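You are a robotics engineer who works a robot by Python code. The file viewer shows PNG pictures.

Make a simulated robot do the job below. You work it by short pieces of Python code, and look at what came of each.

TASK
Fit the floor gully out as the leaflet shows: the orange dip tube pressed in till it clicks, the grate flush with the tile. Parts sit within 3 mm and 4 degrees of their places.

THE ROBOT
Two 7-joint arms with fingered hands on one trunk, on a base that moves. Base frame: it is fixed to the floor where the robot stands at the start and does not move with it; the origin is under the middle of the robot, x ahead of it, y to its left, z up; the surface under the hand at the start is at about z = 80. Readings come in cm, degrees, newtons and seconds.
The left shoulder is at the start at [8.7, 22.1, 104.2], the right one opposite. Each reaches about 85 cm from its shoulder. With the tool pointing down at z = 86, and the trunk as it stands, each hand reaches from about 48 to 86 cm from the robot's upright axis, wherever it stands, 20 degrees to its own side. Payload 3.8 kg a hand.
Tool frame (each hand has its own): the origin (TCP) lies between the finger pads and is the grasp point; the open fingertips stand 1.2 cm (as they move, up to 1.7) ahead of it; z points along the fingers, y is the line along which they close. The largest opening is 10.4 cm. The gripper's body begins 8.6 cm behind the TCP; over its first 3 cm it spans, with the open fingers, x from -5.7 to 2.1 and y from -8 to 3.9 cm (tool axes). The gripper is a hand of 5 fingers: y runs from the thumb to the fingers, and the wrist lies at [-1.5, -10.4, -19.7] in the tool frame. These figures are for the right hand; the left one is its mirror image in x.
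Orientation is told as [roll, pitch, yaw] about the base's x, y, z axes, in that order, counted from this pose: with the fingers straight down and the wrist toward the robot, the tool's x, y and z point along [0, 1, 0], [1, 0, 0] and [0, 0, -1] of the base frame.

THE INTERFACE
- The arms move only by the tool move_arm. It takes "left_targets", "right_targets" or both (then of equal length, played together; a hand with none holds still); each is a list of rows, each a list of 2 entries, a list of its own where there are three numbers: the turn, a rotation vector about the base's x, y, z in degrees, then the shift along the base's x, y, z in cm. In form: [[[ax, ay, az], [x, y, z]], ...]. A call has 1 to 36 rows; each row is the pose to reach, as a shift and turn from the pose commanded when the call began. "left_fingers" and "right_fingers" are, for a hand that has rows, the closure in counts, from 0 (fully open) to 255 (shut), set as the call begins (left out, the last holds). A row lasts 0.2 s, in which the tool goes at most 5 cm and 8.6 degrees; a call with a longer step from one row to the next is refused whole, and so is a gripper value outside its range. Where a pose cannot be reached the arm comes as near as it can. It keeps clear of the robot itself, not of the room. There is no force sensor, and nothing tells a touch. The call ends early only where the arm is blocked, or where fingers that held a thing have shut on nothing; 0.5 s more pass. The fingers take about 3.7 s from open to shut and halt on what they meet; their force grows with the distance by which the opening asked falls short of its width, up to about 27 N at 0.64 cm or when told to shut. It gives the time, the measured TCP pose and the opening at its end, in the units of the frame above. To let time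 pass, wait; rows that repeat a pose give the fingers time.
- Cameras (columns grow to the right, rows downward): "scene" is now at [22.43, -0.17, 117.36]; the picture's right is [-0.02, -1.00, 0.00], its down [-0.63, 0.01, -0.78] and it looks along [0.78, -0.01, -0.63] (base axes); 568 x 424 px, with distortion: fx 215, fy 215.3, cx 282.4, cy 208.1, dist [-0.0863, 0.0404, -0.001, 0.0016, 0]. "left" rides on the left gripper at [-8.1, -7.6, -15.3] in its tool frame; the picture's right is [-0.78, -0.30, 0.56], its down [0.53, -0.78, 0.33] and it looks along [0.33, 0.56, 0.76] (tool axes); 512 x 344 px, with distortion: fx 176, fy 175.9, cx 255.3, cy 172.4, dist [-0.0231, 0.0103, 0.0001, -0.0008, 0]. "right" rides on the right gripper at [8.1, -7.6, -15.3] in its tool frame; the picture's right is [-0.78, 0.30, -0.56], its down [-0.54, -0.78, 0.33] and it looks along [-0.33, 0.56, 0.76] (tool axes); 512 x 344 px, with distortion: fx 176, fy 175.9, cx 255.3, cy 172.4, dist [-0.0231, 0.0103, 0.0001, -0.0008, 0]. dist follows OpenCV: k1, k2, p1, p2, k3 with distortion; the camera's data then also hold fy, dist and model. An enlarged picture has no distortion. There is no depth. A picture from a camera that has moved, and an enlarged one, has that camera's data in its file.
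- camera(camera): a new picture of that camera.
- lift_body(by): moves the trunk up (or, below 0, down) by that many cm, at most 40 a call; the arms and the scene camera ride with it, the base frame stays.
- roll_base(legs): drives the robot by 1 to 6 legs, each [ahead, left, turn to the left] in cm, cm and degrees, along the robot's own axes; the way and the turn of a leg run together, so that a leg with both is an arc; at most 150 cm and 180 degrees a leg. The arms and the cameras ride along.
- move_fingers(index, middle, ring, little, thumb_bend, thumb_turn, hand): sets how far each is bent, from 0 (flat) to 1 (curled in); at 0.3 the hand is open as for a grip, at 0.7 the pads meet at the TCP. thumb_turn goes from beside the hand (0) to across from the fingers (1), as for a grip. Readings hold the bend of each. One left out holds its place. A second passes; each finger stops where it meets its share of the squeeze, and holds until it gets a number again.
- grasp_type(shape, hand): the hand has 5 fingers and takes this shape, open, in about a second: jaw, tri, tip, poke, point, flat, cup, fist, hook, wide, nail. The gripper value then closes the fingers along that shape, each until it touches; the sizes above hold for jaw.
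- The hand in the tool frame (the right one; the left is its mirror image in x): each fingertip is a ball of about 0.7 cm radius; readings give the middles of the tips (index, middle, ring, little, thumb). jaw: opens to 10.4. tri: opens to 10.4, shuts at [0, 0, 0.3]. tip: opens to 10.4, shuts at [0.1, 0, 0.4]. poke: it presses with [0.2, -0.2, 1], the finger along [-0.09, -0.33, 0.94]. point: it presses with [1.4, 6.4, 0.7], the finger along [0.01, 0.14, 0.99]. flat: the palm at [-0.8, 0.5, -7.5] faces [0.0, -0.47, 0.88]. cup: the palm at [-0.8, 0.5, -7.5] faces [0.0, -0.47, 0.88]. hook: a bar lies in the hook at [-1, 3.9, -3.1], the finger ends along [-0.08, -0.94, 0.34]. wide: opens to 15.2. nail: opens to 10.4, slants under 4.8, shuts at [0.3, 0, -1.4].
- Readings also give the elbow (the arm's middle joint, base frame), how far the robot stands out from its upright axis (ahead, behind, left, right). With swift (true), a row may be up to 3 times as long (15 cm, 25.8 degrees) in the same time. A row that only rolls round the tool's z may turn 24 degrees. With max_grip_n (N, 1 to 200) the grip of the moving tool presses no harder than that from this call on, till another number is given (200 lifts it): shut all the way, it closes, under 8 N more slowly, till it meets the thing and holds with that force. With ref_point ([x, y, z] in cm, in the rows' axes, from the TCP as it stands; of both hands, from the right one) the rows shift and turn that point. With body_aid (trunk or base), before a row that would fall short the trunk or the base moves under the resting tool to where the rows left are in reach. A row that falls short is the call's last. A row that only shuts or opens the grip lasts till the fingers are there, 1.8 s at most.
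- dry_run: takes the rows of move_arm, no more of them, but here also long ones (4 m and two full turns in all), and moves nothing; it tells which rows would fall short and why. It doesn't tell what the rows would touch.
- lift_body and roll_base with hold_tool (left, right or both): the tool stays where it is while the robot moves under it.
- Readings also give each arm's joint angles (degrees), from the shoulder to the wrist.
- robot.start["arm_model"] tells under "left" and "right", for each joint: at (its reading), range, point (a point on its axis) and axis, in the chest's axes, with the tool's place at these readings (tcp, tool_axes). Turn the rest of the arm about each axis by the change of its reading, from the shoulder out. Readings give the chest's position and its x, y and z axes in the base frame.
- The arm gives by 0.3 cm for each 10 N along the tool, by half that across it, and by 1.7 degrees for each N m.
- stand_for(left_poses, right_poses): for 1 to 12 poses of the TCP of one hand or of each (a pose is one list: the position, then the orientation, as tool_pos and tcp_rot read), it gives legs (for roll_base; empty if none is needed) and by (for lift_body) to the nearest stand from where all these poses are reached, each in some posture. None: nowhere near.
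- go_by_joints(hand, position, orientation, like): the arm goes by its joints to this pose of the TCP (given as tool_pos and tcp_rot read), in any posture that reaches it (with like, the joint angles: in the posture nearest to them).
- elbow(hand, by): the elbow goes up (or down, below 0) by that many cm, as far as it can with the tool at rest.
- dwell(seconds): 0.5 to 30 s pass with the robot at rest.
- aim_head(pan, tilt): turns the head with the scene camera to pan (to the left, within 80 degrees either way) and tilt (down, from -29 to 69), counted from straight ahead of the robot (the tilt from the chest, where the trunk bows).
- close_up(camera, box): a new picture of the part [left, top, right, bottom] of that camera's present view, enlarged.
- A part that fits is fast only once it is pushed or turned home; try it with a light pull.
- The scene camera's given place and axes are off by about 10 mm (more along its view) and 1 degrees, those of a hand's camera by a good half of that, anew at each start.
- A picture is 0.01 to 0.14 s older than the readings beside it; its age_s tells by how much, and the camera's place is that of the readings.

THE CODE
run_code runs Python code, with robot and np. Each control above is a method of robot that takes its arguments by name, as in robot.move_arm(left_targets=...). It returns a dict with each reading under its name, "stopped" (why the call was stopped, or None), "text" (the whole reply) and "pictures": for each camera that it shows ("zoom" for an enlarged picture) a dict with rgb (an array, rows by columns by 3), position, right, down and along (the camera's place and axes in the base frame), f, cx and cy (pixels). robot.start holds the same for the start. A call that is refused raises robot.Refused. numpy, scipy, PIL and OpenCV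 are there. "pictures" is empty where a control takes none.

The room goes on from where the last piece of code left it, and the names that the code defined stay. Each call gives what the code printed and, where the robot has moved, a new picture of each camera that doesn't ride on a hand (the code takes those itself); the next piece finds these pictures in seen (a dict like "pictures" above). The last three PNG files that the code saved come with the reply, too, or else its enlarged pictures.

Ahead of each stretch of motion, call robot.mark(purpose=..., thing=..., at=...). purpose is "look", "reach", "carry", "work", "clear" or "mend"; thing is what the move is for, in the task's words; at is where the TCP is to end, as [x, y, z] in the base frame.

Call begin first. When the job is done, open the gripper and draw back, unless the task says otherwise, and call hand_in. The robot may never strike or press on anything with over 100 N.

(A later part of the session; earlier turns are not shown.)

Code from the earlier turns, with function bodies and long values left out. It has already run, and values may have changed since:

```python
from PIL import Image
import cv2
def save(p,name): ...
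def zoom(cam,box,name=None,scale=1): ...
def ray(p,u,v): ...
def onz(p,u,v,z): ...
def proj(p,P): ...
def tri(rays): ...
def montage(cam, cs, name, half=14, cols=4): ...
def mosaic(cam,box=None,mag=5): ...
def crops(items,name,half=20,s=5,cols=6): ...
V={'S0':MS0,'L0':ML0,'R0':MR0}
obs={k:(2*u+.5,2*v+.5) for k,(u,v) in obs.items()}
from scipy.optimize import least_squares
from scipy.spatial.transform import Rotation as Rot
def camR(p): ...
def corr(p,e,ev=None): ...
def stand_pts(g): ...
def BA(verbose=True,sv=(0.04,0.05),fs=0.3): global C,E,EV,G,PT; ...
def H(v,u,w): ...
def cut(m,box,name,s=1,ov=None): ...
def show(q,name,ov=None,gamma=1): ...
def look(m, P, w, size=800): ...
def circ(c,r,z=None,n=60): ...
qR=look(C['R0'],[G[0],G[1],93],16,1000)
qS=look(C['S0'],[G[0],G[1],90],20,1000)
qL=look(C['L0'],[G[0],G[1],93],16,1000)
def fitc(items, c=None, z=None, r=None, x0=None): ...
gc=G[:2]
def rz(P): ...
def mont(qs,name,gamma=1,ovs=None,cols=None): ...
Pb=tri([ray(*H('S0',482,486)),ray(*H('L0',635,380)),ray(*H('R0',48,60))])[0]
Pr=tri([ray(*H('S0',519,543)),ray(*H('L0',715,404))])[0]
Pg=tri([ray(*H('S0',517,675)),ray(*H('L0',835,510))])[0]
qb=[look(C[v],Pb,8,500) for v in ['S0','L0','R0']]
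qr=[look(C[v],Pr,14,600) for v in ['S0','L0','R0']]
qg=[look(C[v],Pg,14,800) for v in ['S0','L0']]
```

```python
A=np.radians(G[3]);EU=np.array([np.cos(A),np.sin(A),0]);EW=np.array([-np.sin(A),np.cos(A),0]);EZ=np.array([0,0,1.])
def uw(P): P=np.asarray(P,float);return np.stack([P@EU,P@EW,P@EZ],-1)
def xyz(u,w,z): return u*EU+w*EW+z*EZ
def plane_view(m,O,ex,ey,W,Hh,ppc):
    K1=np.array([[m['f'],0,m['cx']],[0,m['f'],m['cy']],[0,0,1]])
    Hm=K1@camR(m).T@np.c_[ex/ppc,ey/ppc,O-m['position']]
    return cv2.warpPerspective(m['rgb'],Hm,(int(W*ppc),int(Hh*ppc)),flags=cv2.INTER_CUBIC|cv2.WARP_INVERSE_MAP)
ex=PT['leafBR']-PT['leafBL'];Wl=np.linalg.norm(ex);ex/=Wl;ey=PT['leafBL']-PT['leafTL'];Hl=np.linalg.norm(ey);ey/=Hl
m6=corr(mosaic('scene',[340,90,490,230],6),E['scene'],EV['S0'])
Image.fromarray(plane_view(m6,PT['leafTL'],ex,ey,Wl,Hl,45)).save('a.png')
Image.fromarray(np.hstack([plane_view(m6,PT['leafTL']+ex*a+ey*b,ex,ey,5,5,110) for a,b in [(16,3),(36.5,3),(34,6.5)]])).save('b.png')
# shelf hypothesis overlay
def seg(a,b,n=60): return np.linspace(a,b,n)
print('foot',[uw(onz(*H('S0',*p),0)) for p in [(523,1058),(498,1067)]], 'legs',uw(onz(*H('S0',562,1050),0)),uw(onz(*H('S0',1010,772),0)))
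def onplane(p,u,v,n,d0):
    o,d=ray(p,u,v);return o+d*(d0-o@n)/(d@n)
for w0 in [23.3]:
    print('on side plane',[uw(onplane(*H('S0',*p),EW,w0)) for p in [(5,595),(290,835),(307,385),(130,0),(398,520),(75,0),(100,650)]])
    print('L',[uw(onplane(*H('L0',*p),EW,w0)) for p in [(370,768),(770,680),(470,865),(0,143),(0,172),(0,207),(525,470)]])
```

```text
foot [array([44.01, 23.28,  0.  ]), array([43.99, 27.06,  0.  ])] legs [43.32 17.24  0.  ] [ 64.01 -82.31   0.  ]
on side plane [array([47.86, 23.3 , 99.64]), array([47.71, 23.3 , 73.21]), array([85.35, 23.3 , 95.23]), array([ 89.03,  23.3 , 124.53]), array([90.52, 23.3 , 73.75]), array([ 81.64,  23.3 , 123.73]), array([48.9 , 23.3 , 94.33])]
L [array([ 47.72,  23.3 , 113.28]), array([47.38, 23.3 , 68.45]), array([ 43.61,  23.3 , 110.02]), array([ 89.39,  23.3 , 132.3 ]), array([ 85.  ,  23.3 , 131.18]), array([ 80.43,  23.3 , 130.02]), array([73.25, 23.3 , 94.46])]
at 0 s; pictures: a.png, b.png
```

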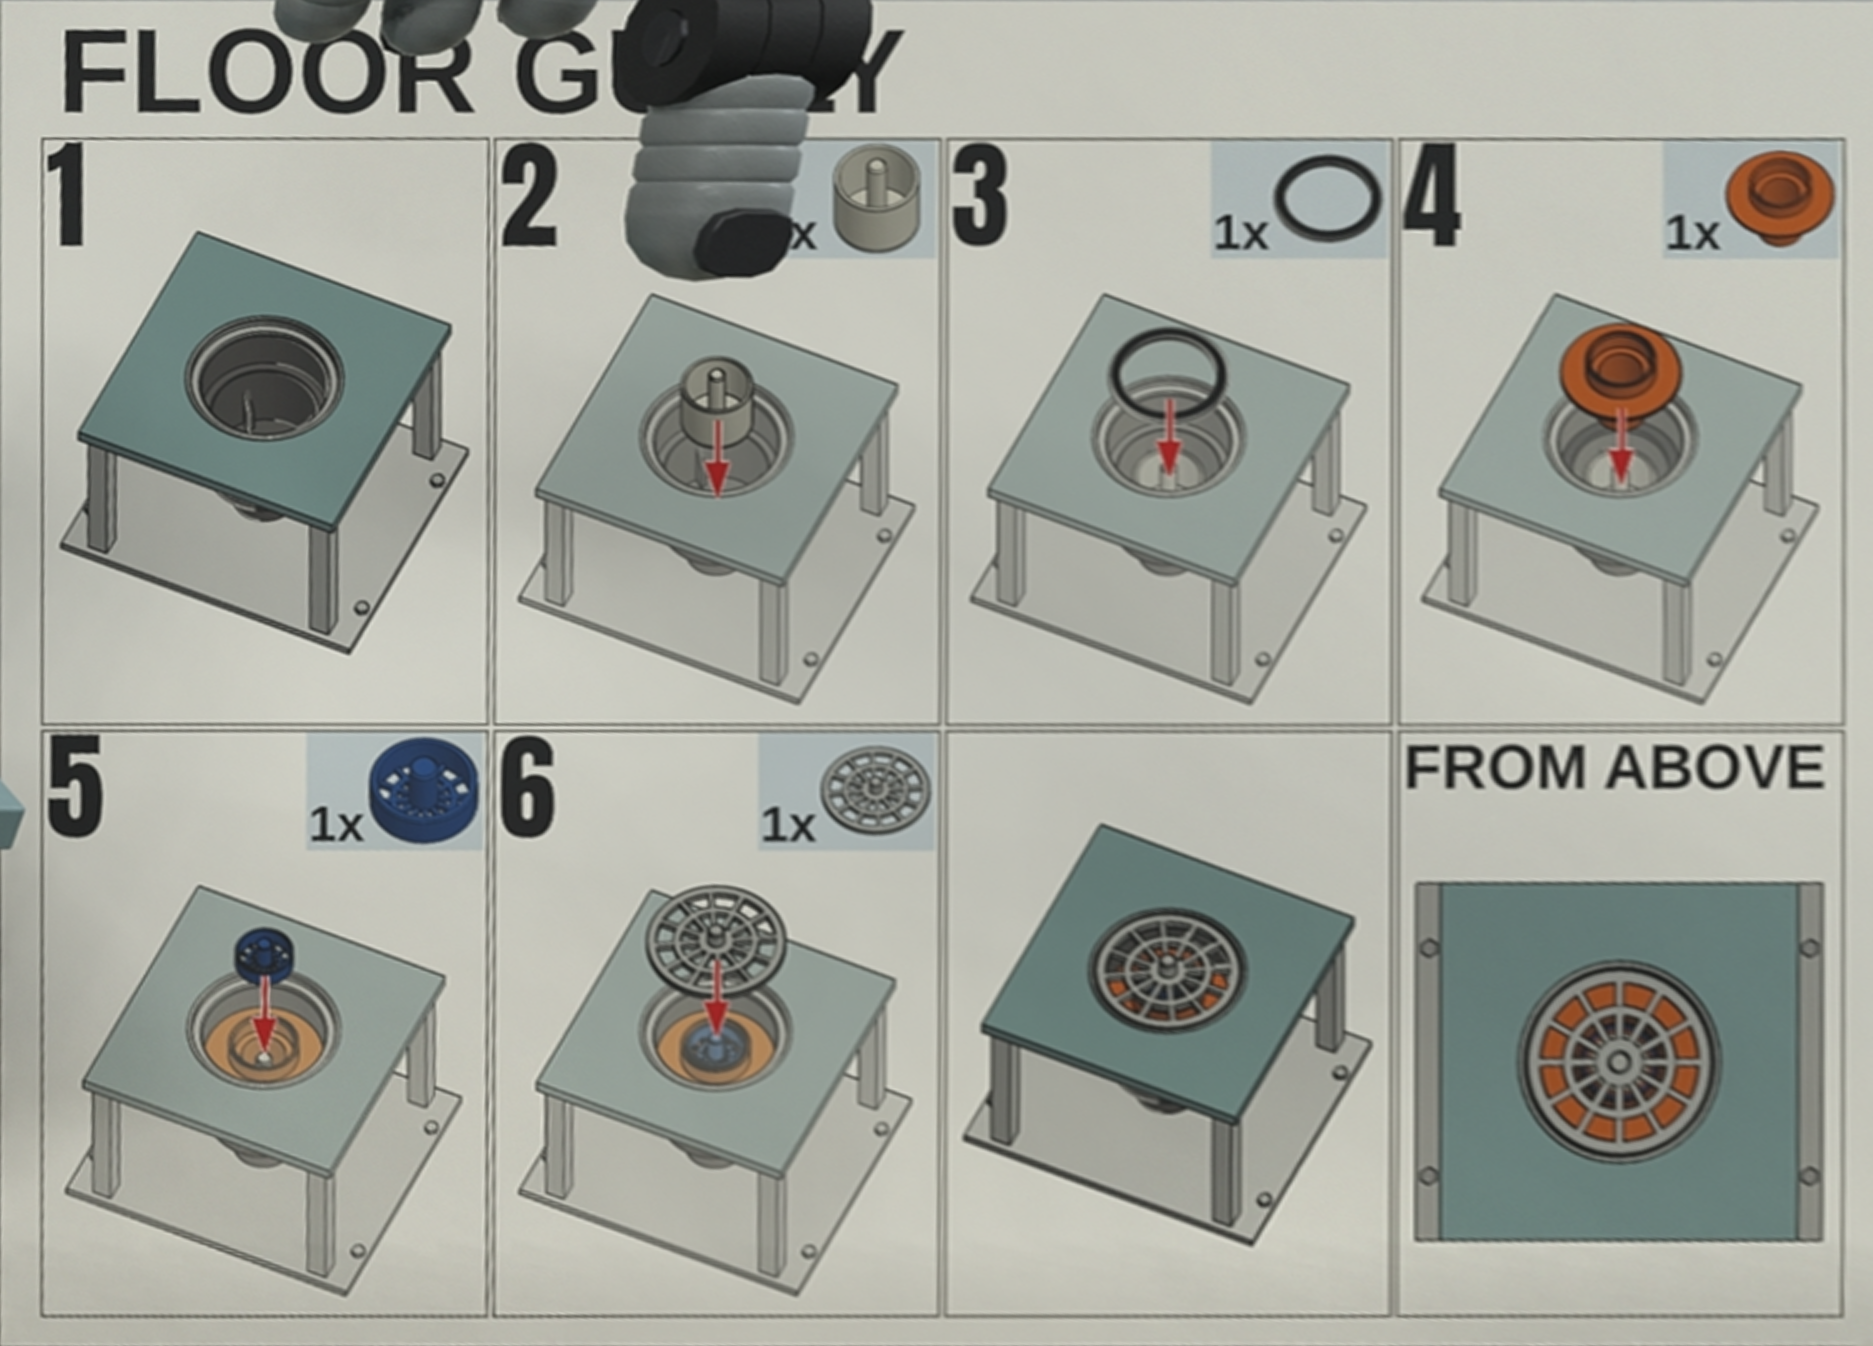

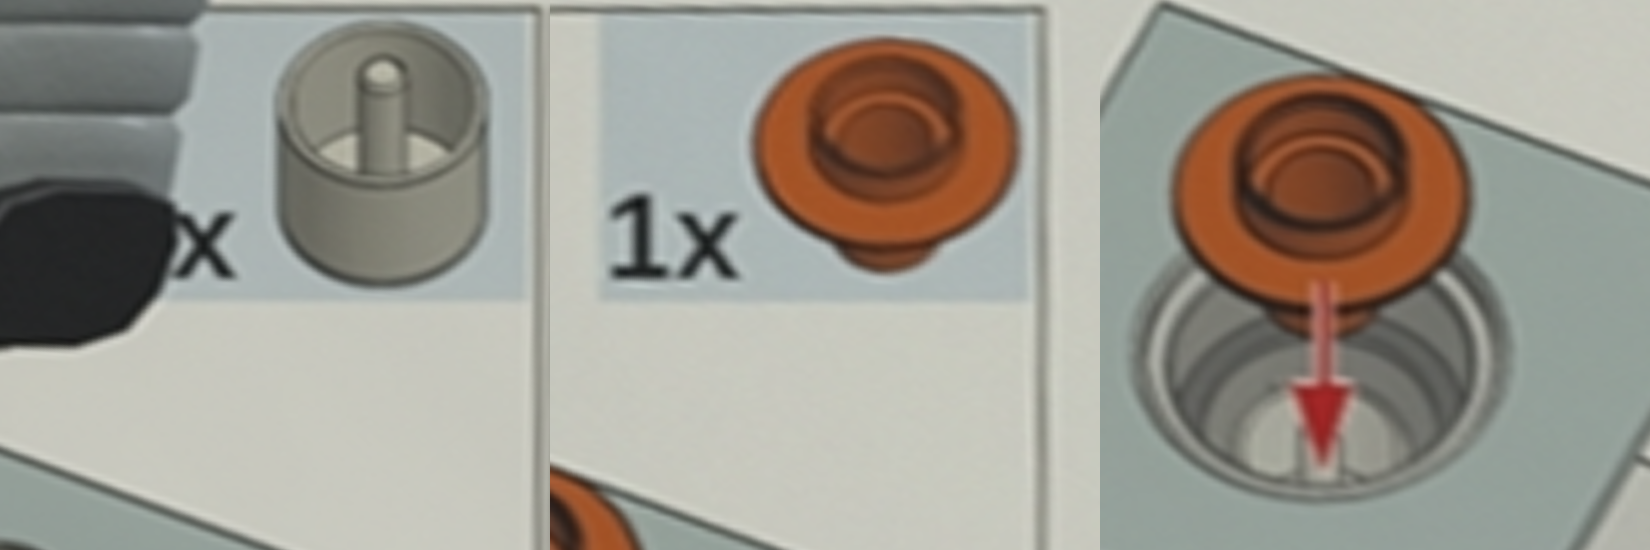

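```python
AM=robot.start['arm_model']
R0t=np.array([[0,1,0],[1,0,0],[0,0,-1.]]).T
def rpy2R(r): return Rot.from_euler('xyz',r,degrees=True).as_matrix()@R0t
def R2rpy(R): return Rot.from_matrix(R@R0t.T).as_euler('xyz',degrees=True)
def rod(a,t):
    K=np.array([[0,-a[2],a[1]],[a[2],0,-a[0]],[-a[1],a[0],0]]);return np.eye(3)+np.sin(t)*K+(1-np.cos(t))*K@K
AMn={h:dict(at=np.array(m['at']),pt=np.array(m['point']),ax=np.array(m['axis'])/np.linalg.norm(m['axis'],axis=1)[:,None],tcp=np.array(m['tcp']),R=np.array(m['tool_axes']).T,rg=np.array(m['range'])) for h,m in AM.items()}
def fk(h,q,ch):
    m=AMn[h];R=ch[1].copy();t=ch[0].copy();P=[];Ax=[]
    for i in range(7):
        P.append(R@m['pt'][i]+t);Ax.append(R@m['ax'][i])
        Ri=rod(m['ax'][i],np.radians(q[i]-m['at'][i]));t=t+R@(m['pt'][i]-Ri@m['pt'][i]);R=R@Ri
    return R@m['tcp']+t,R@m['R'],np.array(P),np.array(Ax)
def ik(h,p,R,q0,ch,it=60):
    q=np.array(q0,float);rg=AMn[h]['rg']
    for _ in range(it):
        pp,RR,P,Ax=fk(h,q,ch);e=np.r_[p-pp,20*Rot.from_matrix(R@RR.T).as_rotvec()]
        if np.linalg.norm(e)<0.02:break
        J=np.r_[np.cross(Ax,pp-P).T,20*Ax.T]
        for _ in range(2):
            dq=np.degrees(J.T@np.linalg.solve(J@J.T+1.0*np.eye(6),e))
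            blk=((q<=rg[:,0])&(dq<0))|((q>=rg[:,1])&(dq>0))
            if not blk.any():break
            J[:,blk]=0
        dq*=min(1,15/np.abs(dq).max());q=np.clip(q+dq,rg[:,0],rg[:,1])
    return q,np.linalg.norm(e)
def chest_of(r): return (np.array(r['chest position']),np.array(r['chest axes']).T)
def chest_at(u,w,hd,lift,bow=10):
    Rz=Rot.from_euler('z',hd,degrees=True).as_matrix()
    return (xyz(u,w,0)+Rz@np.array([4.9,0,105.2+lift]),Rz@Rot.from_euler('y',bow,degrees=True).as_matrix())
st=robot.start
for h in ['left','right']: print(fk(h,st[h+'_joint angles'],chest_of(st))[0],fk(h,st[h+'_joint angles'],chest_of(st))[2])
def boxd(P,lo,hi):
    d=np.maximum(np.array(lo)-P,P-np.array(hi));return np.linalg.norm(np.maximum(d,0),axis=1)+np.minimum(d.max(1),0)
def room(P):
    U=uw(P);n=np.cross(ex,ey);Lq=(P-PT['leafTL'])@np.c_[ex,ey,n];g=uw([G[0],G[1],0])
    return dict(shelf=boxd(U,[43.6,23.3,0],[90,120,200]),wall=89.5-U[:,0],table=boxd(U,[42.5,-78.5,72],[88,19,80.1]),
      stand=boxd(U,[g[0]-11,g[1]-11,80],[g[0]+11,g[1]+11,G[2]]),leaf=boxd(Lq,[0,0,-.4],[Wl,Hl,.4]))
def arm_clear(h,q,ch):
    p,R,P,Ax=fk(h,q,ch);s=1 if h=='right' else -1
    T=lambda v:p+R@(np.array(v)*[s,1,1])
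    sp=np.vstack([seg(P[1],P[3],6),seg(P[3],P[5],9),seg(P[5],T([-1.5,-5,-12.5]),5),[T([8.1,-7.6,-15.3])],[T([-1.5,0,-9])]])
    rad=np.r_[[6.5]*6,np.linspace(6.5,5,9),[5,5,5,4.5,4],3,4.3]
    return {k:round(float((v-rad).min()),1) for k,v in room(sp).items()}
def path_ik(h,q,ch,poses,n=10):
    out=[]
    for p1,R1 in poses:
        p0,Ra,_,_=fk(h,q,ch);rv=Rot.from_matrix(R1@Ra.T).as_rotvec()
        for t in np.linspace(0,1,n+1)[1:]:
            q,e=ik(h,p0+t*(np.array(p1)-p0),Rot.from_rotvec(rv*t).as_matrix()@Ra,q,ch)
        out.append((q,e))
    return out
def report(h,q,ch,named):
    o=path_ik(h,q,ch,[(p,rpy2R(r) if np.ndim(r)==1 else r) for _,p,r in named])
    for (n,p,r),(q,e) in zip(named,o):
        print(' ',h[0],n,'err %.1f'%e,q.round(0),'elbow',uw(fk(h,q,ch)[2][3]).round(0),{k:v for k,v in arm_clear(h,q,ch).items() if v<8})
for b in [(14,-33,15.7,20),(16,-33,15.7,30),(18,-36,15.7,30)]:
    ch=chest_at(*b);print(b)
    report('right',st['right_joint angles'],ch,[('overcup',[91.3,-25.7,110],[0,15,40]),('cup',[91.3,-25.7,85.3],[0,15,40]),('cup2',[91.3,-25.7,85.3],[0,0,75]),('overg',[65,0,104],[0,0,50]),('g',[65,0,91],[0,0,50]),('tube',[85,0,87],[0,0,50])])
    report('left',st['left_joint angles'],ch,[('overring',[67,24,100],[0,0,15]),('ring',[67,24,81],[0,0,15]),('blue',[78,32,82],[0,0,15]),('grate',[50,18.5,82],[0,0,15]),('overg',[65,0,100],[0,0,-15]),('g',[65,0,91],[0,0,-15])])
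```

```text
[ 43.85  22.85 109.64] [[  8.73  15.08 104.15]
 [  8.73  21.99 104.15]
 [ 13.2   29.52 104.04]
 [ 25.22  46.19 106.12]
 [ 29.28  40.33 114.38]
 [ 33.41  24.35 129.38]
 [ 36.72  24.35 124.98]]
[ 57.36 -17.22 109.35] [[  8.73 -15.33 104.15]
 [  8.73 -22.23 104.15]
 [ 15.54 -27.74 104.44]
 [ 32.77 -38.81 107.1 ]
 [ 38.94 -33.51 114.35]
 [ 46.88 -18.75 129.07]
 [ 50.2  -18.74 124.68]]
(14, -33, 15.7, 20)
  r overcup err 0.0 [  90.   30.  -60.   68. -112.   88. -172.] elbow [ 49. -67. 121.] {'wall': 1.5}
  r cup err 0.0 [  81.   29.  -88.   59. -104.   54. -172.] elbow [ 48. -67. 116.] {'wall': 1.5, 'leaf': -1.7}
  r cup2 err 5.8 [ 111.   28. -147.   81.  -91.    1. -172.] elbow [ 49. -67. 127.] {'wall': 6.9, 'leaf': -4.6}
  r overg err 0.0 [ 116.    8. -106.  101. -112.   56. -110.] elbow [ 51. -56. 132.] {}
  r g err 0.0 [ 104.    3. -116.   95. -130.   49. -100.] elbow [ 52. -54. 125.] {'stand': 0.2}
  r tube err 0.0 [  91.   -3. -114.   44.  -94.   32. -157.] elbow [ 51. -51. 119.] {'wall': 2.5, 'stand': 2.5, 'leaf': -1.8}
  l overring err 0.0 [ 60.  80. -54. 107.  66. -55.  29.] elbow [ 30.  17. 121.] {'shelf': 4.3}
  l ring err 0.0 [ 46.  68. -63.  90.  48. -34.  37.] elbow [ 32.  15. 114.] {'shelf': 5.1, 'table': 5.6, 'stand': 0.9}
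  l blue err 0.0 [ 64.  43. -61.  44.  74. -36.  -5.] elbow [ 42.   7. 112.] {'shelf': 7.0, 'wall': 1.4, 'table': 6.6, 'stand': 6.1}
  l grate err 0.0 [ 31.  97. -71. 124.   6. -27.  86.] elbow [ 24.  18. 125.] {'table': 6.6, 'stand': 4.0}
  l overg err 0.0 [ 52.  65. -48. 130.  57. -66.  28.] elbow [ 34.  15. 115.] {'shelf': 6.4}
  l g err 0.0 [ 44.  63. -54. 124.  45. -56.  28.] elbow [ 33.  14. 113.] {'shelf': 7.7, 'stand': 0.2}
(16, -33, 15.7, 30)
  r overcup err 0.0 [  79.   35.  -62.   77. -115.   79. -168.] elbow [ 49. -70. 127.] {'wall': 1.5}
  r cup err 0.2 [  81.   22. -110.   50.  -90.   36. -172.] elbow [ 51. -64. 124.] {'wall': 1.7, 'leaf': 0.7}
  r cup2 err 0.3 [  89.   17. -147.   43. -164.  -32.  -97.] elbow [ 52. -62. 127.] {'wall': 3.1, 'leaf': -0.1}
  r overg err 0.0 [ 122.   -4. -127.  101. -122.   40.  -86.] elbow [ 52. -51. 144.] {}
  r g err 0.0 [ 103.  -10. -135.   88. -140.   38.  -77.] elbow [ 53. -48. 134.] {'stand': 0.2}
  r tube err 0.0 [  80.  -14. -129.   25.  -75.   21. -169.] elbow [ 50. -46. 123.] {'wall': 2.5, 'stand': 2.5, 'leaf': -0.9}
  l overring err 0.0 [ 51.  80. -61. 105.  55. -41.  37.] elbow [ 31.  17. 130.] {'shelf': 3.9}
  l ring err 0.0 [ 41.  59. -67.  77.  37. -23.  43.] elbow [ 35.  13. 120.] {'shelf': 6.2, 'table': 5.6, 'stand': 0.9}
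  l blue err 0.3 [ 63.  26. -62.  11. 100. -26. -40.] elbow [ 48.  -1. 119.] {'shelf': 7.2, 'wall': 1.7, 'table': 6.7, 'stand': 5.9}
  l grate err 0.0 [  7.  81. -56. 109. -14. -26.  97.] elbow [ 26.  18. 128.] {'table': 6.6, 'stand': 4.0}
  l overg err 0.0 [ 42.  65. -56. 127.  42. -54.  32.] elbow [ 34.  15. 123.] {'shelf': 6.6}
  l g err 0.0 [ 35.  59. -60. 116.  31. -44.  32.] elbow [ 33.  13. 120.] {'stand': 0.2}
(18, -36, 15.7, 30)
  r overcup err 0.0 [  79.   35.  -64.   83. -116.   80. -162.] elbow [ 51. -73. 126.] {'wall': 1.5}
  r cup err 0.0 [  62.   23.  -71.   56. -124.   51. -171.] elbow [ 49. -67. 118.] {'wall': 1.5, 'leaf': -0.9}
  r cup2 err 0.1 [  93.   18. -147.   53. -164.  -24.  -97.] elbow [ 55. -65. 128.] {'wall': 3.0, 'leaf': 0.8}
  r overg err 0.0 [ 119.   -7. -123.   99. -121.   45.  -87.] elbow [ 54. -52. 142.] {}
  r g err 0.0 [ 101.  -14. -133.   85. -138.   42.  -78.] elbow [ 55. -49. 133.] {'stand': 0.2}
  r tube err 0.0 [  81.  -16. -133.   29.  -82.   21. -156.] elbow [ 52. -48. 124.] {'wall': 2.5, 'stand': 2.5, 'leaf': -0.6}
  l overring err 0.0 [ 51.  85. -63. 106.  59. -36.  34.] elbow [ 31.  15. 132.] {'shelf': 5.5}
  l ring err 0.0 [ 40.  64. -70.  78.  40. -19.  42.] elbow [ 36.  11. 122.] {'shelf': 7.4, 'table': 5.6, 'stand': 0.9}
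  l blue err 0.0 [ 61.  32. -65.  16. 106. -27. -42.] elbow [ 48.  -1. 119.] {'shelf': 7.0, 'wall': 1.4, 'table': 6.6, 'stand': 6.1}
  l grate err 0.0 [ -3.  85. -50. 108. -26. -22. 110.] elbow [ 28.  15. 130.] {'table': 6.6, 'stand': 4.0}
  l overg err 0.0 [ 28.  71. -44. 131.  44. -50.  28.] elbow [ 32.  13. 124.] {}
  l g err 0.0 [ 23.  63. -49. 119.  33. -42.  27.] elbow [ 32.  11. 120.] {'stand': 0.2}
at 0 s; pictures: none, as the robot has not moved
```

```python
def toolR(h,yaw,al=0,be=0):
    # yaw about base z; al: wrist tipped up over the fingers; be: lean toward the index side
    s=1 if h=='right' else -1
    return Rot.from_euler('z',yaw,degrees=True).as_matrix()@Rot.from_euler('x',-s*be,degrees=True).as_matrix()@Rot.from_euler('y',al,degrees=True).as_matrix()@R0t
print(toolR('right',0,0,20)@[-1.5,-10.4,-19.7],toolR('right',0,20,0)@[-1.5,-10.4,-19.7])
cup=np.array([91.3,-25.7,85.2])
def family(h,p,R,ch,q0,n=14):
    out=[];q,e=ik(h,p,R,q0,ch,150)
    if e>.1: return out
    out.append(q)
    for sg in (1,-1):
        qq=q.copy();prev=None
        for i in range(n):
            pp,RR,P,Ax=fk(h,qq,ch);J=np.r_[np.cross(Ax,pp-P).T,20*Ax.T];nv=np.linalg.svd(J)[2][-1]
            nv=nv*(np.sign(nv@prev) if prev is not None else sg*np.sign(nv[2]));prev=nv
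            q2=qq+12*nv
            if (q2<AMn[h]['rg'][:,0]).any() or (q2>AMn[h]['rg'][:,1]).any():break
            qq,e=ik(h,p,R,q2,ch)
            if e>.1:break
            out.append(qq)
    return out
for b in [(18,-33,15.7,32),(22,-33,15.7,32)]:
  ch=chest_at(*b);print(b)
  for yaw in [-20,15,45,75,100]:
    for al,be in [(0,0),(10,0),(20,0),(10,15),(20,15)]:
        R=toolR('right',yaw,al,be);best=None
        for q0 in [[79,35,-64,60,-116,50,-150],[79,35,-64,60,64,-50,20]]:
            F=family('right',cup,R,ch,q0,8)
            if F:
                c=[min(arm_clear('right',q,ch)['leaf'],9) for q in F];i=int(np.argmax(c))
                print(' ',yaw,al,be,'leaf',c[0],c[i],'wall',arm_clear('right',F[i],ch)['wall'],F[i].round(0));break
```

```text
[-10.4    5.33  19.02] [-3.04 -1.5  22.07]
(18, -33, 15.7, 32)
  -20 0 0 leaf -3.8 -2.2 wall 5.1 [  93.    9. -145.   64. -120.   47.  -55.]
  -20 10 0 leaf -1.9 0.6 wall 3.9 [  93.   10. -145.   59. -102.   40.  -73.]
  -20 20 0 leaf 0.1 2.8 wall 2.4 [  91.   10. -143.   49.  -79.   40.  -98.]
  -20 10 15 leaf -0.4 1.4 wall 2.5 [  84.    0. -140.   37.  -93.   57.  -94.]
  15 0 0 leaf -4.7 -2.8 wall 4.3 [  94.   19. -145.   71. -146.   27.  -67.]
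  15 10 0 leaf -1.9 0.3 wall 2.7 [  93.   17. -141.   62. -108.   24. -106.]
  15 20 0 leaf 0.3 2.9 wall 1.2 [  91.   11. -144.   49.  -68.   30. -142.]
  15 10 15 leaf -1.9 0.2 wall 2.7 [  92.    8. -145.   58. -109.   38. -104.]
  15 20 15 leaf 0.3 2.4 wall 1.2 [  88.    4. -143.   43.  -85.   43. -129.]
  45 0 0 leaf -3.0 -1.7 wall 3.5 [  90.   25. -139.   65. -126.    4. -121.]
  45 10 0 leaf -1.4 1.4 wall 2.2 [  91.   19. -140.   57.  117.  -15.   -0.]
  45 20 0 leaf 0.5 3.1 wall 0.9 [  88.   12. -140.   43.  130.  -30.  -11.]
  45 10 15 leaf -2.2 -0.6 wall 3.3 [  94.   15. -145.   65. -120.   22. -123.]
  45 20 15 leaf -0.4 2.0 wall 2.0 [  92.    9. -144.   53.  -89.   30. -152.]
  75 0 0 leaf 0.6 0.6 wall 3.0 [  88.   18. -146.   46. -164.  -28. -100.]
  75 10 0 leaf -0.4 2.1 wall 2.2 [  84.   18. -132.   42.  151.  -32.  -66.]
  75 20 0 leaf 1.2 3.3 wall 1.4 [  84.    9. -138.   31.  147.  -41.  -57.]
  75 10 15 leaf -2.1 0.0 wall 4.2 [  93.   19. -143.   62.  112.   -8.  -25.]
  75 20 15 leaf -0.7 1.7 wall 3.3 [  92.   14. -141.   57.  103.  -21.  -15.]
  100 10 15 leaf -1.5 1.0 wall 5.0 [  86.   23. -131.   54.  149.  -24.  -94.]
  100 20 15 leaf -0.5 1.5 wall 4.7 [  87.   20. -128.   55.  116.  -26.  -62.]
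(22, -33, 15.7, 32)
  -20 0 0 leaf -3.7 -1.7 wall 5.2 [  96.   11. -146.   76. -127.   51.  -46.]
  -20 10 0 leaf -1.7 1.1 wall 3.9 [  96.   14. -144.   72. -113.   43.  -61.]
  -20 20 0 leaf 0.0 3.8 wall 2.4 [  95.   15. -143.   65.  -92.   39.  -83.]
  -20 10 15 leaf -0.5 3.0 wall 2.5 [  92.    3. -147.   57.  -94.   55.  -80.]
  -20 20 15 leaf 1.5 5.0 wall -0.0 [  90.    3. -146.   47.  -78.   55.  -97.]
  15 0 0 leaf -4.5 -2.5 wall 4.3 [  95.   24. -143.   81. -155.   33.  -62.]
  15 10 0 leaf -1.8 0.7 wall 2.7 [  95.   23. -140.   75. -125.   29.  -91.]
  15 20 0 leaf 0.4 4.1 wall 1.2 [  96.   16. -146.   65.  -84.   26. -123.]
  15 10 15 leaf -1.7 0.7 wall 2.7 [  95.   13. -144.   71. -121.   42.  -92.]
  15 20 15 leaf 0.5 3.7 wall 1.2 [  94.    9. -143.   61.  -97.   43. -114.]
  45 0 0 leaf -3.3 -1.5 wall 3.5 [  89.   34. -132.   77. -151.   11. -104.]
  45 10 0 leaf -1.1 1.8 wall 2.2 [  94.   25. -140.   71.  -97.   14. -148.]
  45 20 0 leaf 1.6 4.2 wall 0.9 [  93.   20. -139.   61.  -70.   26. -172.]
  45 10 15 leaf -2.1 -0.2 wall 3.3 [  96.   20. -143.   77. -136.   28. -110.]
  45 20 15 leaf -0.1 2.6 wall 2.0 [  96.   13. -145.   68. -105.   30. -134.]
  75 0 0 leaf 1.7 1.7 wall 3.0 [  93.   25. -146.   63. -160.  -20. -107.]
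  75 10 0 leaf -0.3 2.9 wall 2.2 [  87.   28. -127.   60.  132.  -25.  -52.]
  75 20 0 leaf 1.3 3.9 wall 1.4 [  83.   24. -119.   55.  110.  -38.  -36.]
  75 10 15 leaf 0.1 0.5 wall 4.2 [  97.   23. -146.   75. -126.    8. -148.]
  75 20 15 leaf 2.1 2.2 wall 3.3 [  97.   16. -147.   71.  -98.   18. -170.]
  100 0 0 leaf -0.4 2.7 wall 2.8 [  81.   24. -126.   43.  164.  -45. -104.]
  100 10 0 leaf 0.9 3.7 wall 2.6 [  84.   22. -125.   47.  145.  -42.  -87.]
  100 20 0 leaf 1.9 3.7 wall 2.3 [  78.   22. -109.   48.  112.  -48.  -67.]
  100 10 15 leaf -1.1 1.6 wall 5.0 [  88.   31. -129.   68.  130.  -18.  -78.]
  100 20 15 leaf -0.2 1.5 wall 4.7 [  83.   30. -117.   69.   88.  -29.  -43.]
at 0 s; pictures: none, as the robot has not moved
```

```python
robot.mark(purpose='look',thing='floor to the right, before driving',at=st['right_tool_pos'])
r=robot.aim_head(pan=-60,tilt=35);print(r['text'])
```

```text
clock: 1.7
left_tool_pos: [43.8, 23.09, 109.6]
left_tcp_rot: [0.0, 0.0, -0.1]
left_opening: 10.39
left_shape: jaw
left_bend: [0.3, 0.3, 0.3, 0.3, 0.3, 0.97]
left_fingertips: [[-0.59, 5.87, 0.33], [1.14, 5.89, 0.4], [2.77, 6.02, -0.09], [4.27, 5.64, -1.91], [0.02, -5.9, 0.24]]
left_joint angles: [104.3, 59.3, -37.1, 122.0, 83.2, -115.2, 52.4]
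left_elbow: [25.34, 46.48, 105.86]
right_tool_pos: [57.3, -17.2, 109.24]
right_tcp_rot: [-0.1, 0.0, -0.1]
right_opening: 10.39
right_shape: jaw
right_bend: [0.3, 0.3, 0.3, 0.3, 0.3, 0.97]
right_fingertips: [[0.64, 5.86, 0.33], [-1.1, 5.94, 0.36], [-2.84, 5.93, -0.07], [-4.26, 5.71, -1.86], [0.0, -5.9, 0.23]]
right_joint angles: [108.1, 38.9, -49.6, 96.7, -115.4, 108.1, -135.8]
right_elbow: [32.73, -38.65, 107.25]
trunk travel left (down, up): [-13.3, 32.4]
robot x, y, heading: [-0.06, 0.08, 0.0]
stands out: [64.9, 31.9, 54.2, 46.7]
chest position: [4.91, -0.12, 105.2]
chest axes: [[0.9629, 0.0, -0.2699], [0.0, 1.0, 0.0], [0.2699, 0.0, 0.9629]]
head pan, tilt: [-59.9, 35.0]
at 2 s; pictures: scene
```

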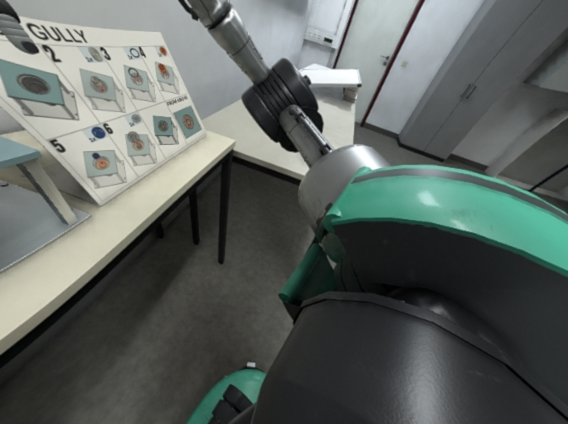

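```python
V['S1']=mosaic('scene',[0,0,400,330],4);C['S1']=corr(V['S1'],E['scene'])
p=corr(seen['scene'],E['scene'])
print([uw(onz(p,*a,74)).round(0) for a in [(240,150),(300,175),(352,140),(355,100)]])
print([uw(onz(p,*a,0)).round(0) for a in [(221,263),(196,243),(280,290),(305,235),(400,160),(480,175),(400,138),(490,167),(250,365)]])
Pj=fk('right',r['right_joint angles'],chest_of(r))[2]
def half(m,name,ov=None,s=.5,gamma=1):
    q=dict(m);q.update(rgb=cv2.resize(m['rgb'],None,fx=s,fy=s,interpolation=cv2.INTER_AREA if s<1 else cv2.INTER_CUBIC),f=m['f']*s,cx=(m['cx']+.5)*s-.5,cy=(m['cy']+.5)*s-.5);show(q,name,ov,gamma);return q
q=half(C['S1'],'a.png',[np.array(list(PT.values())),np.vstack([seg(Pj[1],Pj[3],30),seg(Pj[3],Pj[5],33)])],1)
print(np.linalg.norm(Pj[3]-p['position']),(Pj[3]-p['position'])@p['along'],q['f'])
```

```text
[array([ 42., -83.,  74.]), array([ 16., -81.,  74.]), array([  -3., -133.,   74.]), array([  -3., -233.,   74.])]
[array([ 44., -76.,   0.]), array([ 64., -82.,   0.]), array([  5., -74.,   0.]), array([  -0., -123.,    0.]), array([-105., -331.,    0.]), array([-255., -392.,    0.]), array([-121., -434.,    0.]), array([-302., -454.,    0.]), array([  8., -34.,   0.])]
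36.93741560771642 33.029769933057565 860.6177447929222
at 2 s; pictures: a.png
```

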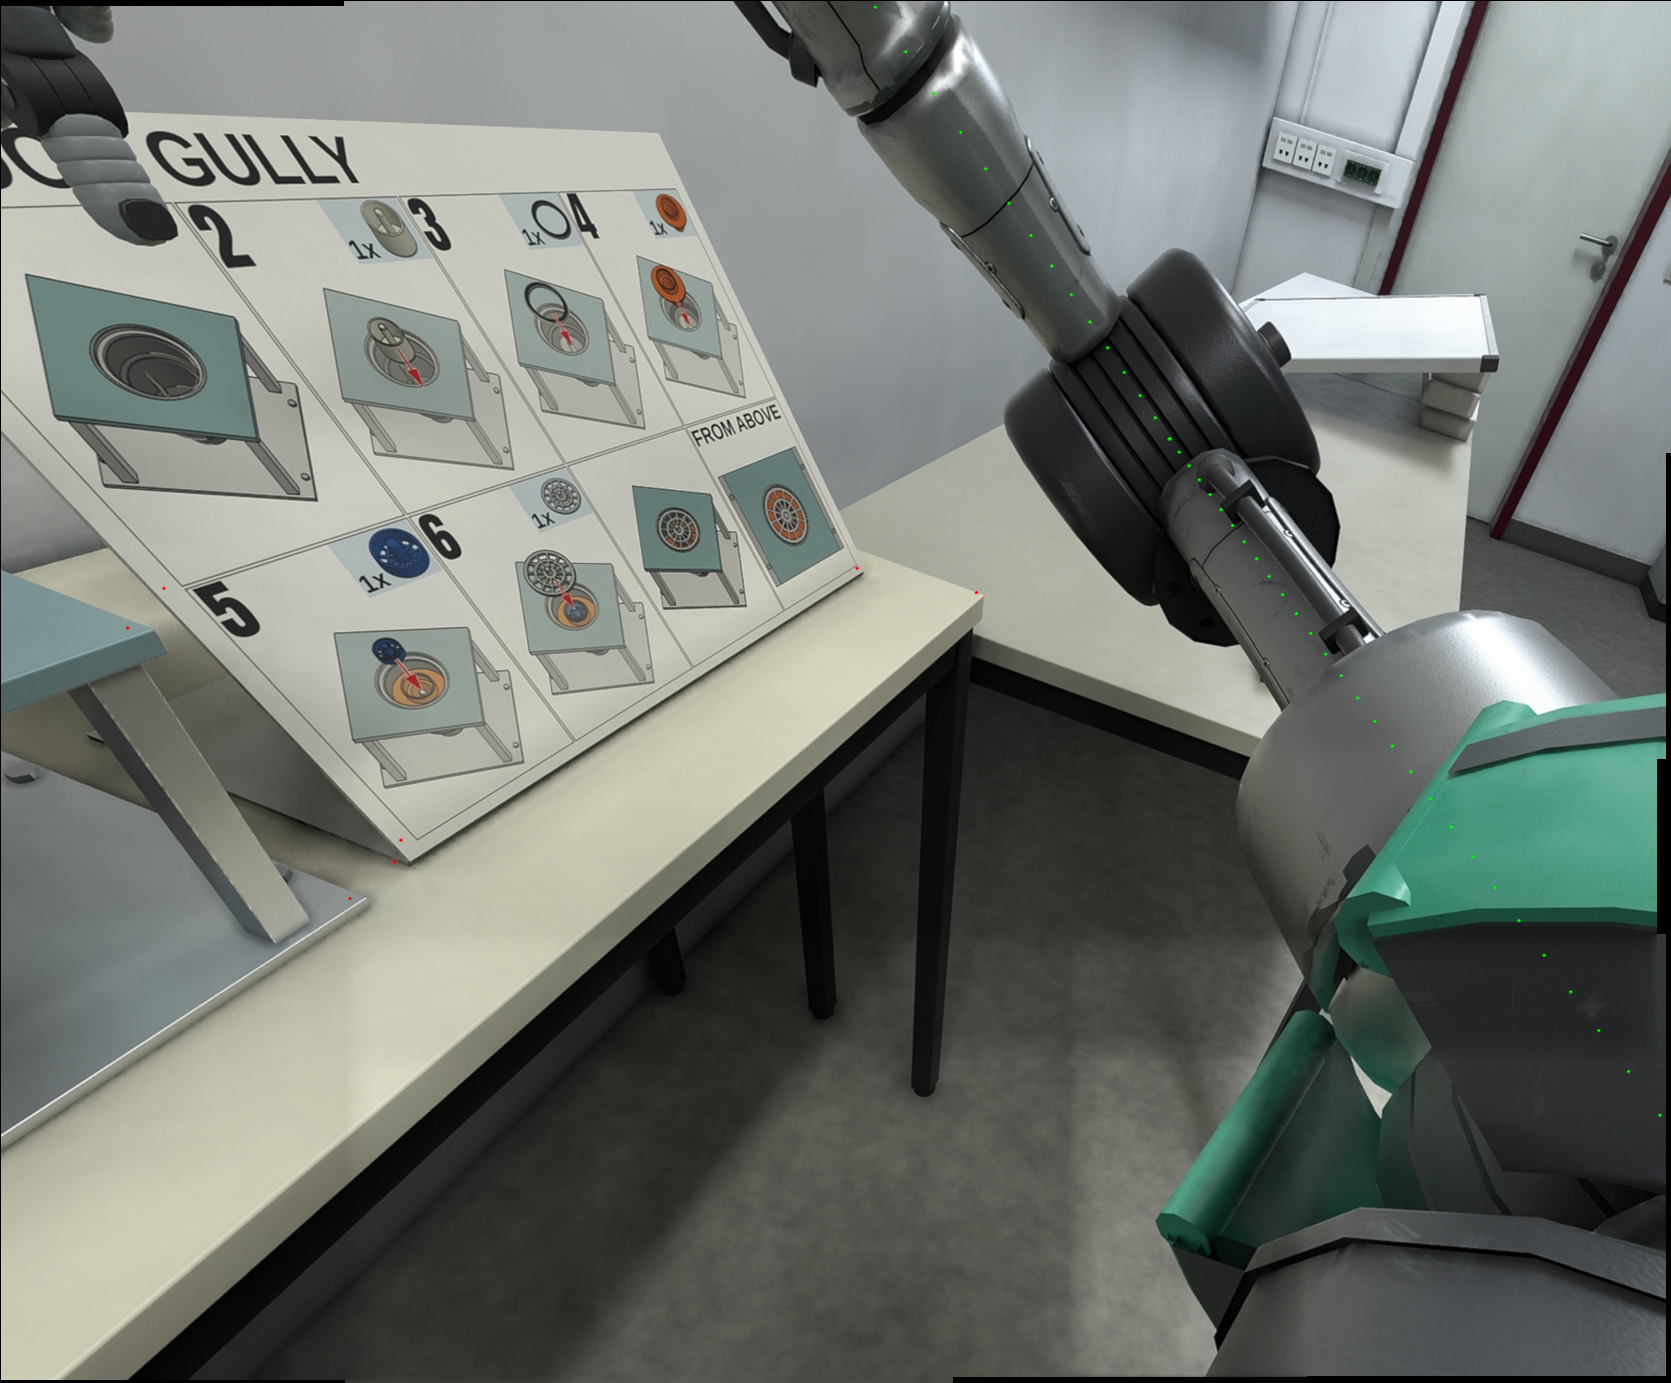

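```python
new={('tNR','S1'):(155,632),('bNR','S1'):(366,899),('leafBL','S1'):(412,861),('gBL','S1'):(419,839),('gML','S1'):(186,589),('leafBR','S1'):(863,572),('tabNR','S1'):(984,596),('leafTR','S1'):(659,133)}
crops([(k[0],V[k[1]],*uv) for k,uv in new.items()],'a.png',cols=4)
obs.update(new);BA()
```

```text
cost 20.783744306115114 n 46
scene [ 0.21  0.65 -1.69 -0.08 -1.15 -0.28  0.08] +- [0.12 0.29 0.26 0.08 0.17 0.12 0.21]
left [-0.28 -0.08  0.69  0.35 -0.06 -0.13  0.14] +- [0.21 0.18 0.37 0.14 0.1  0.16 0.2 ]
right [ 0.11  0.31 -0.47 -0.5   0.08  0.01  0.05] +- [0.23 0.23 0.39 0.15 0.11 0.16 0.26]
G [65.2  -0.39 95.09 15.61 11.11 12.62 11.07 79.87] +- [0.52 0.2  0.55 0.19 0.12 0.14 0.12 0.7 ]
big {('leafBR', 'S1'): array([ 1.4, -1.9])}
at 2 s; pictures: a.png
```

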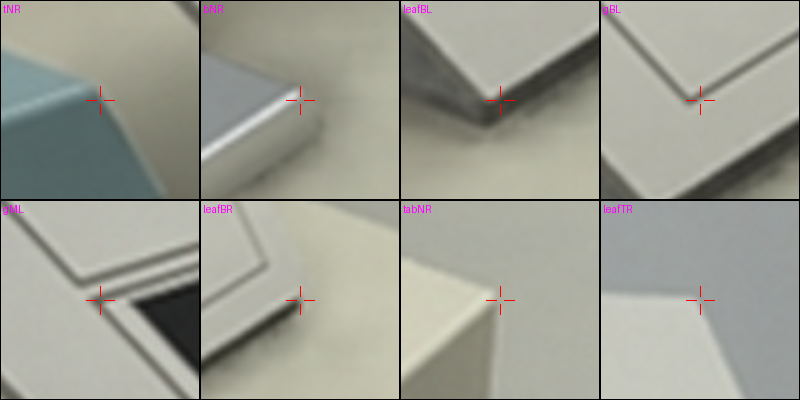

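```python
for (k,uv),o in zip(new.items(),[(-4,-11),(2,-12),(-9,0),(-10,1),(-7,-1),(3,-6),(-3,-9),(-3,-2)]): obs[k]=(uv[0]+o[0]/5,uv[1]+o[1]/5)
BA()
def leg_to(r,P,hd):
    x,y,h0=r['robot x, y, heading'];th=np.radians(hd-h0)
    d=Rot.from_euler('z',-h0,degrees=True).apply([P[0]-x,P[1]-y,0])[:2]
    if abs(th)>1e-4: d=np.linalg.solve(np.array([[np.sin(th),np.cos(th)-1],[1-np.cos(th),np.sin(th)]])/th,d)
    return [float(d[0]),float(d[1]),float(hd-h0)]
lg=leg_to(r,xyz(-2,-37,0),15.7);print(lg)
robot.mark(purpose='reach',thing='pale trap cup',at=[91.3,-25.7,85.2])
robot.aim_head(pan=10,tilt=55)
r=robot.roll_base(legs=[lg]);print(r['stopped'],r['robot x, y, heading'],uw(r['left_elbow']),uw(r['right_tool_pos']))
if not r['stopped']:
    r=robot.lift_body(by=30);print(r['text'])
```

```text
cost 14.042434169080801 n 46
scene [ 0.26  0.67 -1.66 -0.06 -1.18 -0.3   0.11] +- [0.12 0.29 0.25 0.08 0.17 0.12 0.21]
left [-0.23 -0.11  0.68  0.32 -0.08 -0.14  0.14] +- [0.21 0.18 0.37 0.14 0.1  0.16 0.2 ]
right [ 0.13  0.32 -0.41 -0.48  0.04 -0.01  0.01] +- [0.23 0.23 0.39 0.15 0.11 0.15 0.26]
G [65.2  -0.42 95.08 15.65 11.11 12.62 11.06 79.87] +- [0.52 0.2  0.55 0.19 0.12 0.14 0.12 0.69]
big {}
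[3.1391298397915133, -37.12921440072312, 15.7]
None [8.46, -35.81, 15.9] [ 23.27   9.33 106.37] [ 55.33 -54.28 109.33]
clock: 10.7
left_tool_pos: [44.1, -2.08, 139.44]
left_tcp_rot: [-0.1, 0.2, 15.7]
left_opening: 10.39
left_shape: jaw
left_bend: [0.3, 0.3, 0.3, 0.3, 0.3, 0.97]
left_fingertips: [[-0.59, 5.87, 0.33], [1.14, 5.89, 0.4], [2.77, 6.02, -0.09], [4.27, 5.64, -1.91], [0.02, -5.9, 0.24]]
left_joint angles: [79.6, 49.5, -34.3, 111.8, 67.3, -113.8, 42.9]
left_elbow: [16.95, 11.15, 135.15]
right_tool_pos: [68.02, -37.17, 139.14]
right_tcp_rot: [-0.1, 0.3, 15.9]
right_opening: 10.39
right_shape: jaw
right_bend: [0.3, 0.3, 0.3, 0.3, 0.3, 0.97]
right_fingertips: [[0.64, 5.86, 0.33], [-1.1, 5.94, 0.36], [-2.84, 5.93, -0.07], [-4.26, 5.71, -1.86], [0.0, -5.9, 0.23]]
right_joint angles: [101.6, 36.5, -68.0, 80.4, -110.9, 92.5, -140.7]
right_elbow: [42.71, -65.23, 142.52]
trunk travel left (down, up): [-43.3, 2.4]
robot x, y, heading: [8.45, -35.78, 15.9]
stands out: [65.0, 34.2, 51.2, 45.0]
chest position: [5.41, -36.97, 136.44]
chest axes: [[0.9626, 0.271, -0.0025], [-0.271, 0.9626, 0.0], [0.0024, 0.0007, 1.0]]
head pan, tilt: [10.1, 55.0]
at 11 s; pictures: scene
```

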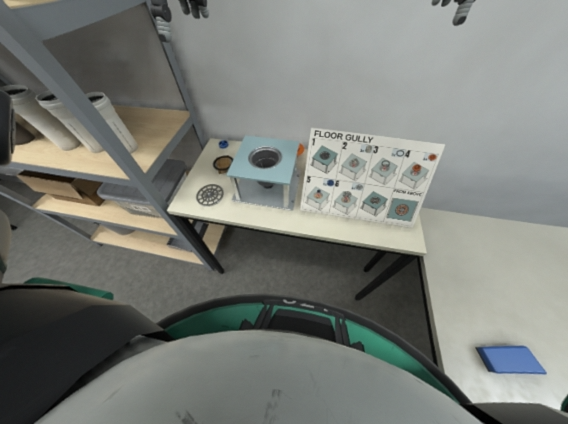

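```python
RD={}
def addview(n,cam,box=None,mag=5):
    V[n]=mosaic(cam,box,mag);C[n]=corr(V[n],E[cam]);RD[n]=r;return C[n]
addview('S2','scene',[150,110,460,270],6);addview('L2','left',[200,0,512,344],5);addview('R2','right',[0,0,330,344],5)
ov=[np.array(list(PT.values()))]
half(C['S2'],'a.png',ov,.8);half(C['L2'],'b.png',ov,.6);half(C['R2'],'c.png',ov,.6);
```

```text
at 11 s; pictures: a.png, b.png, c.png
```

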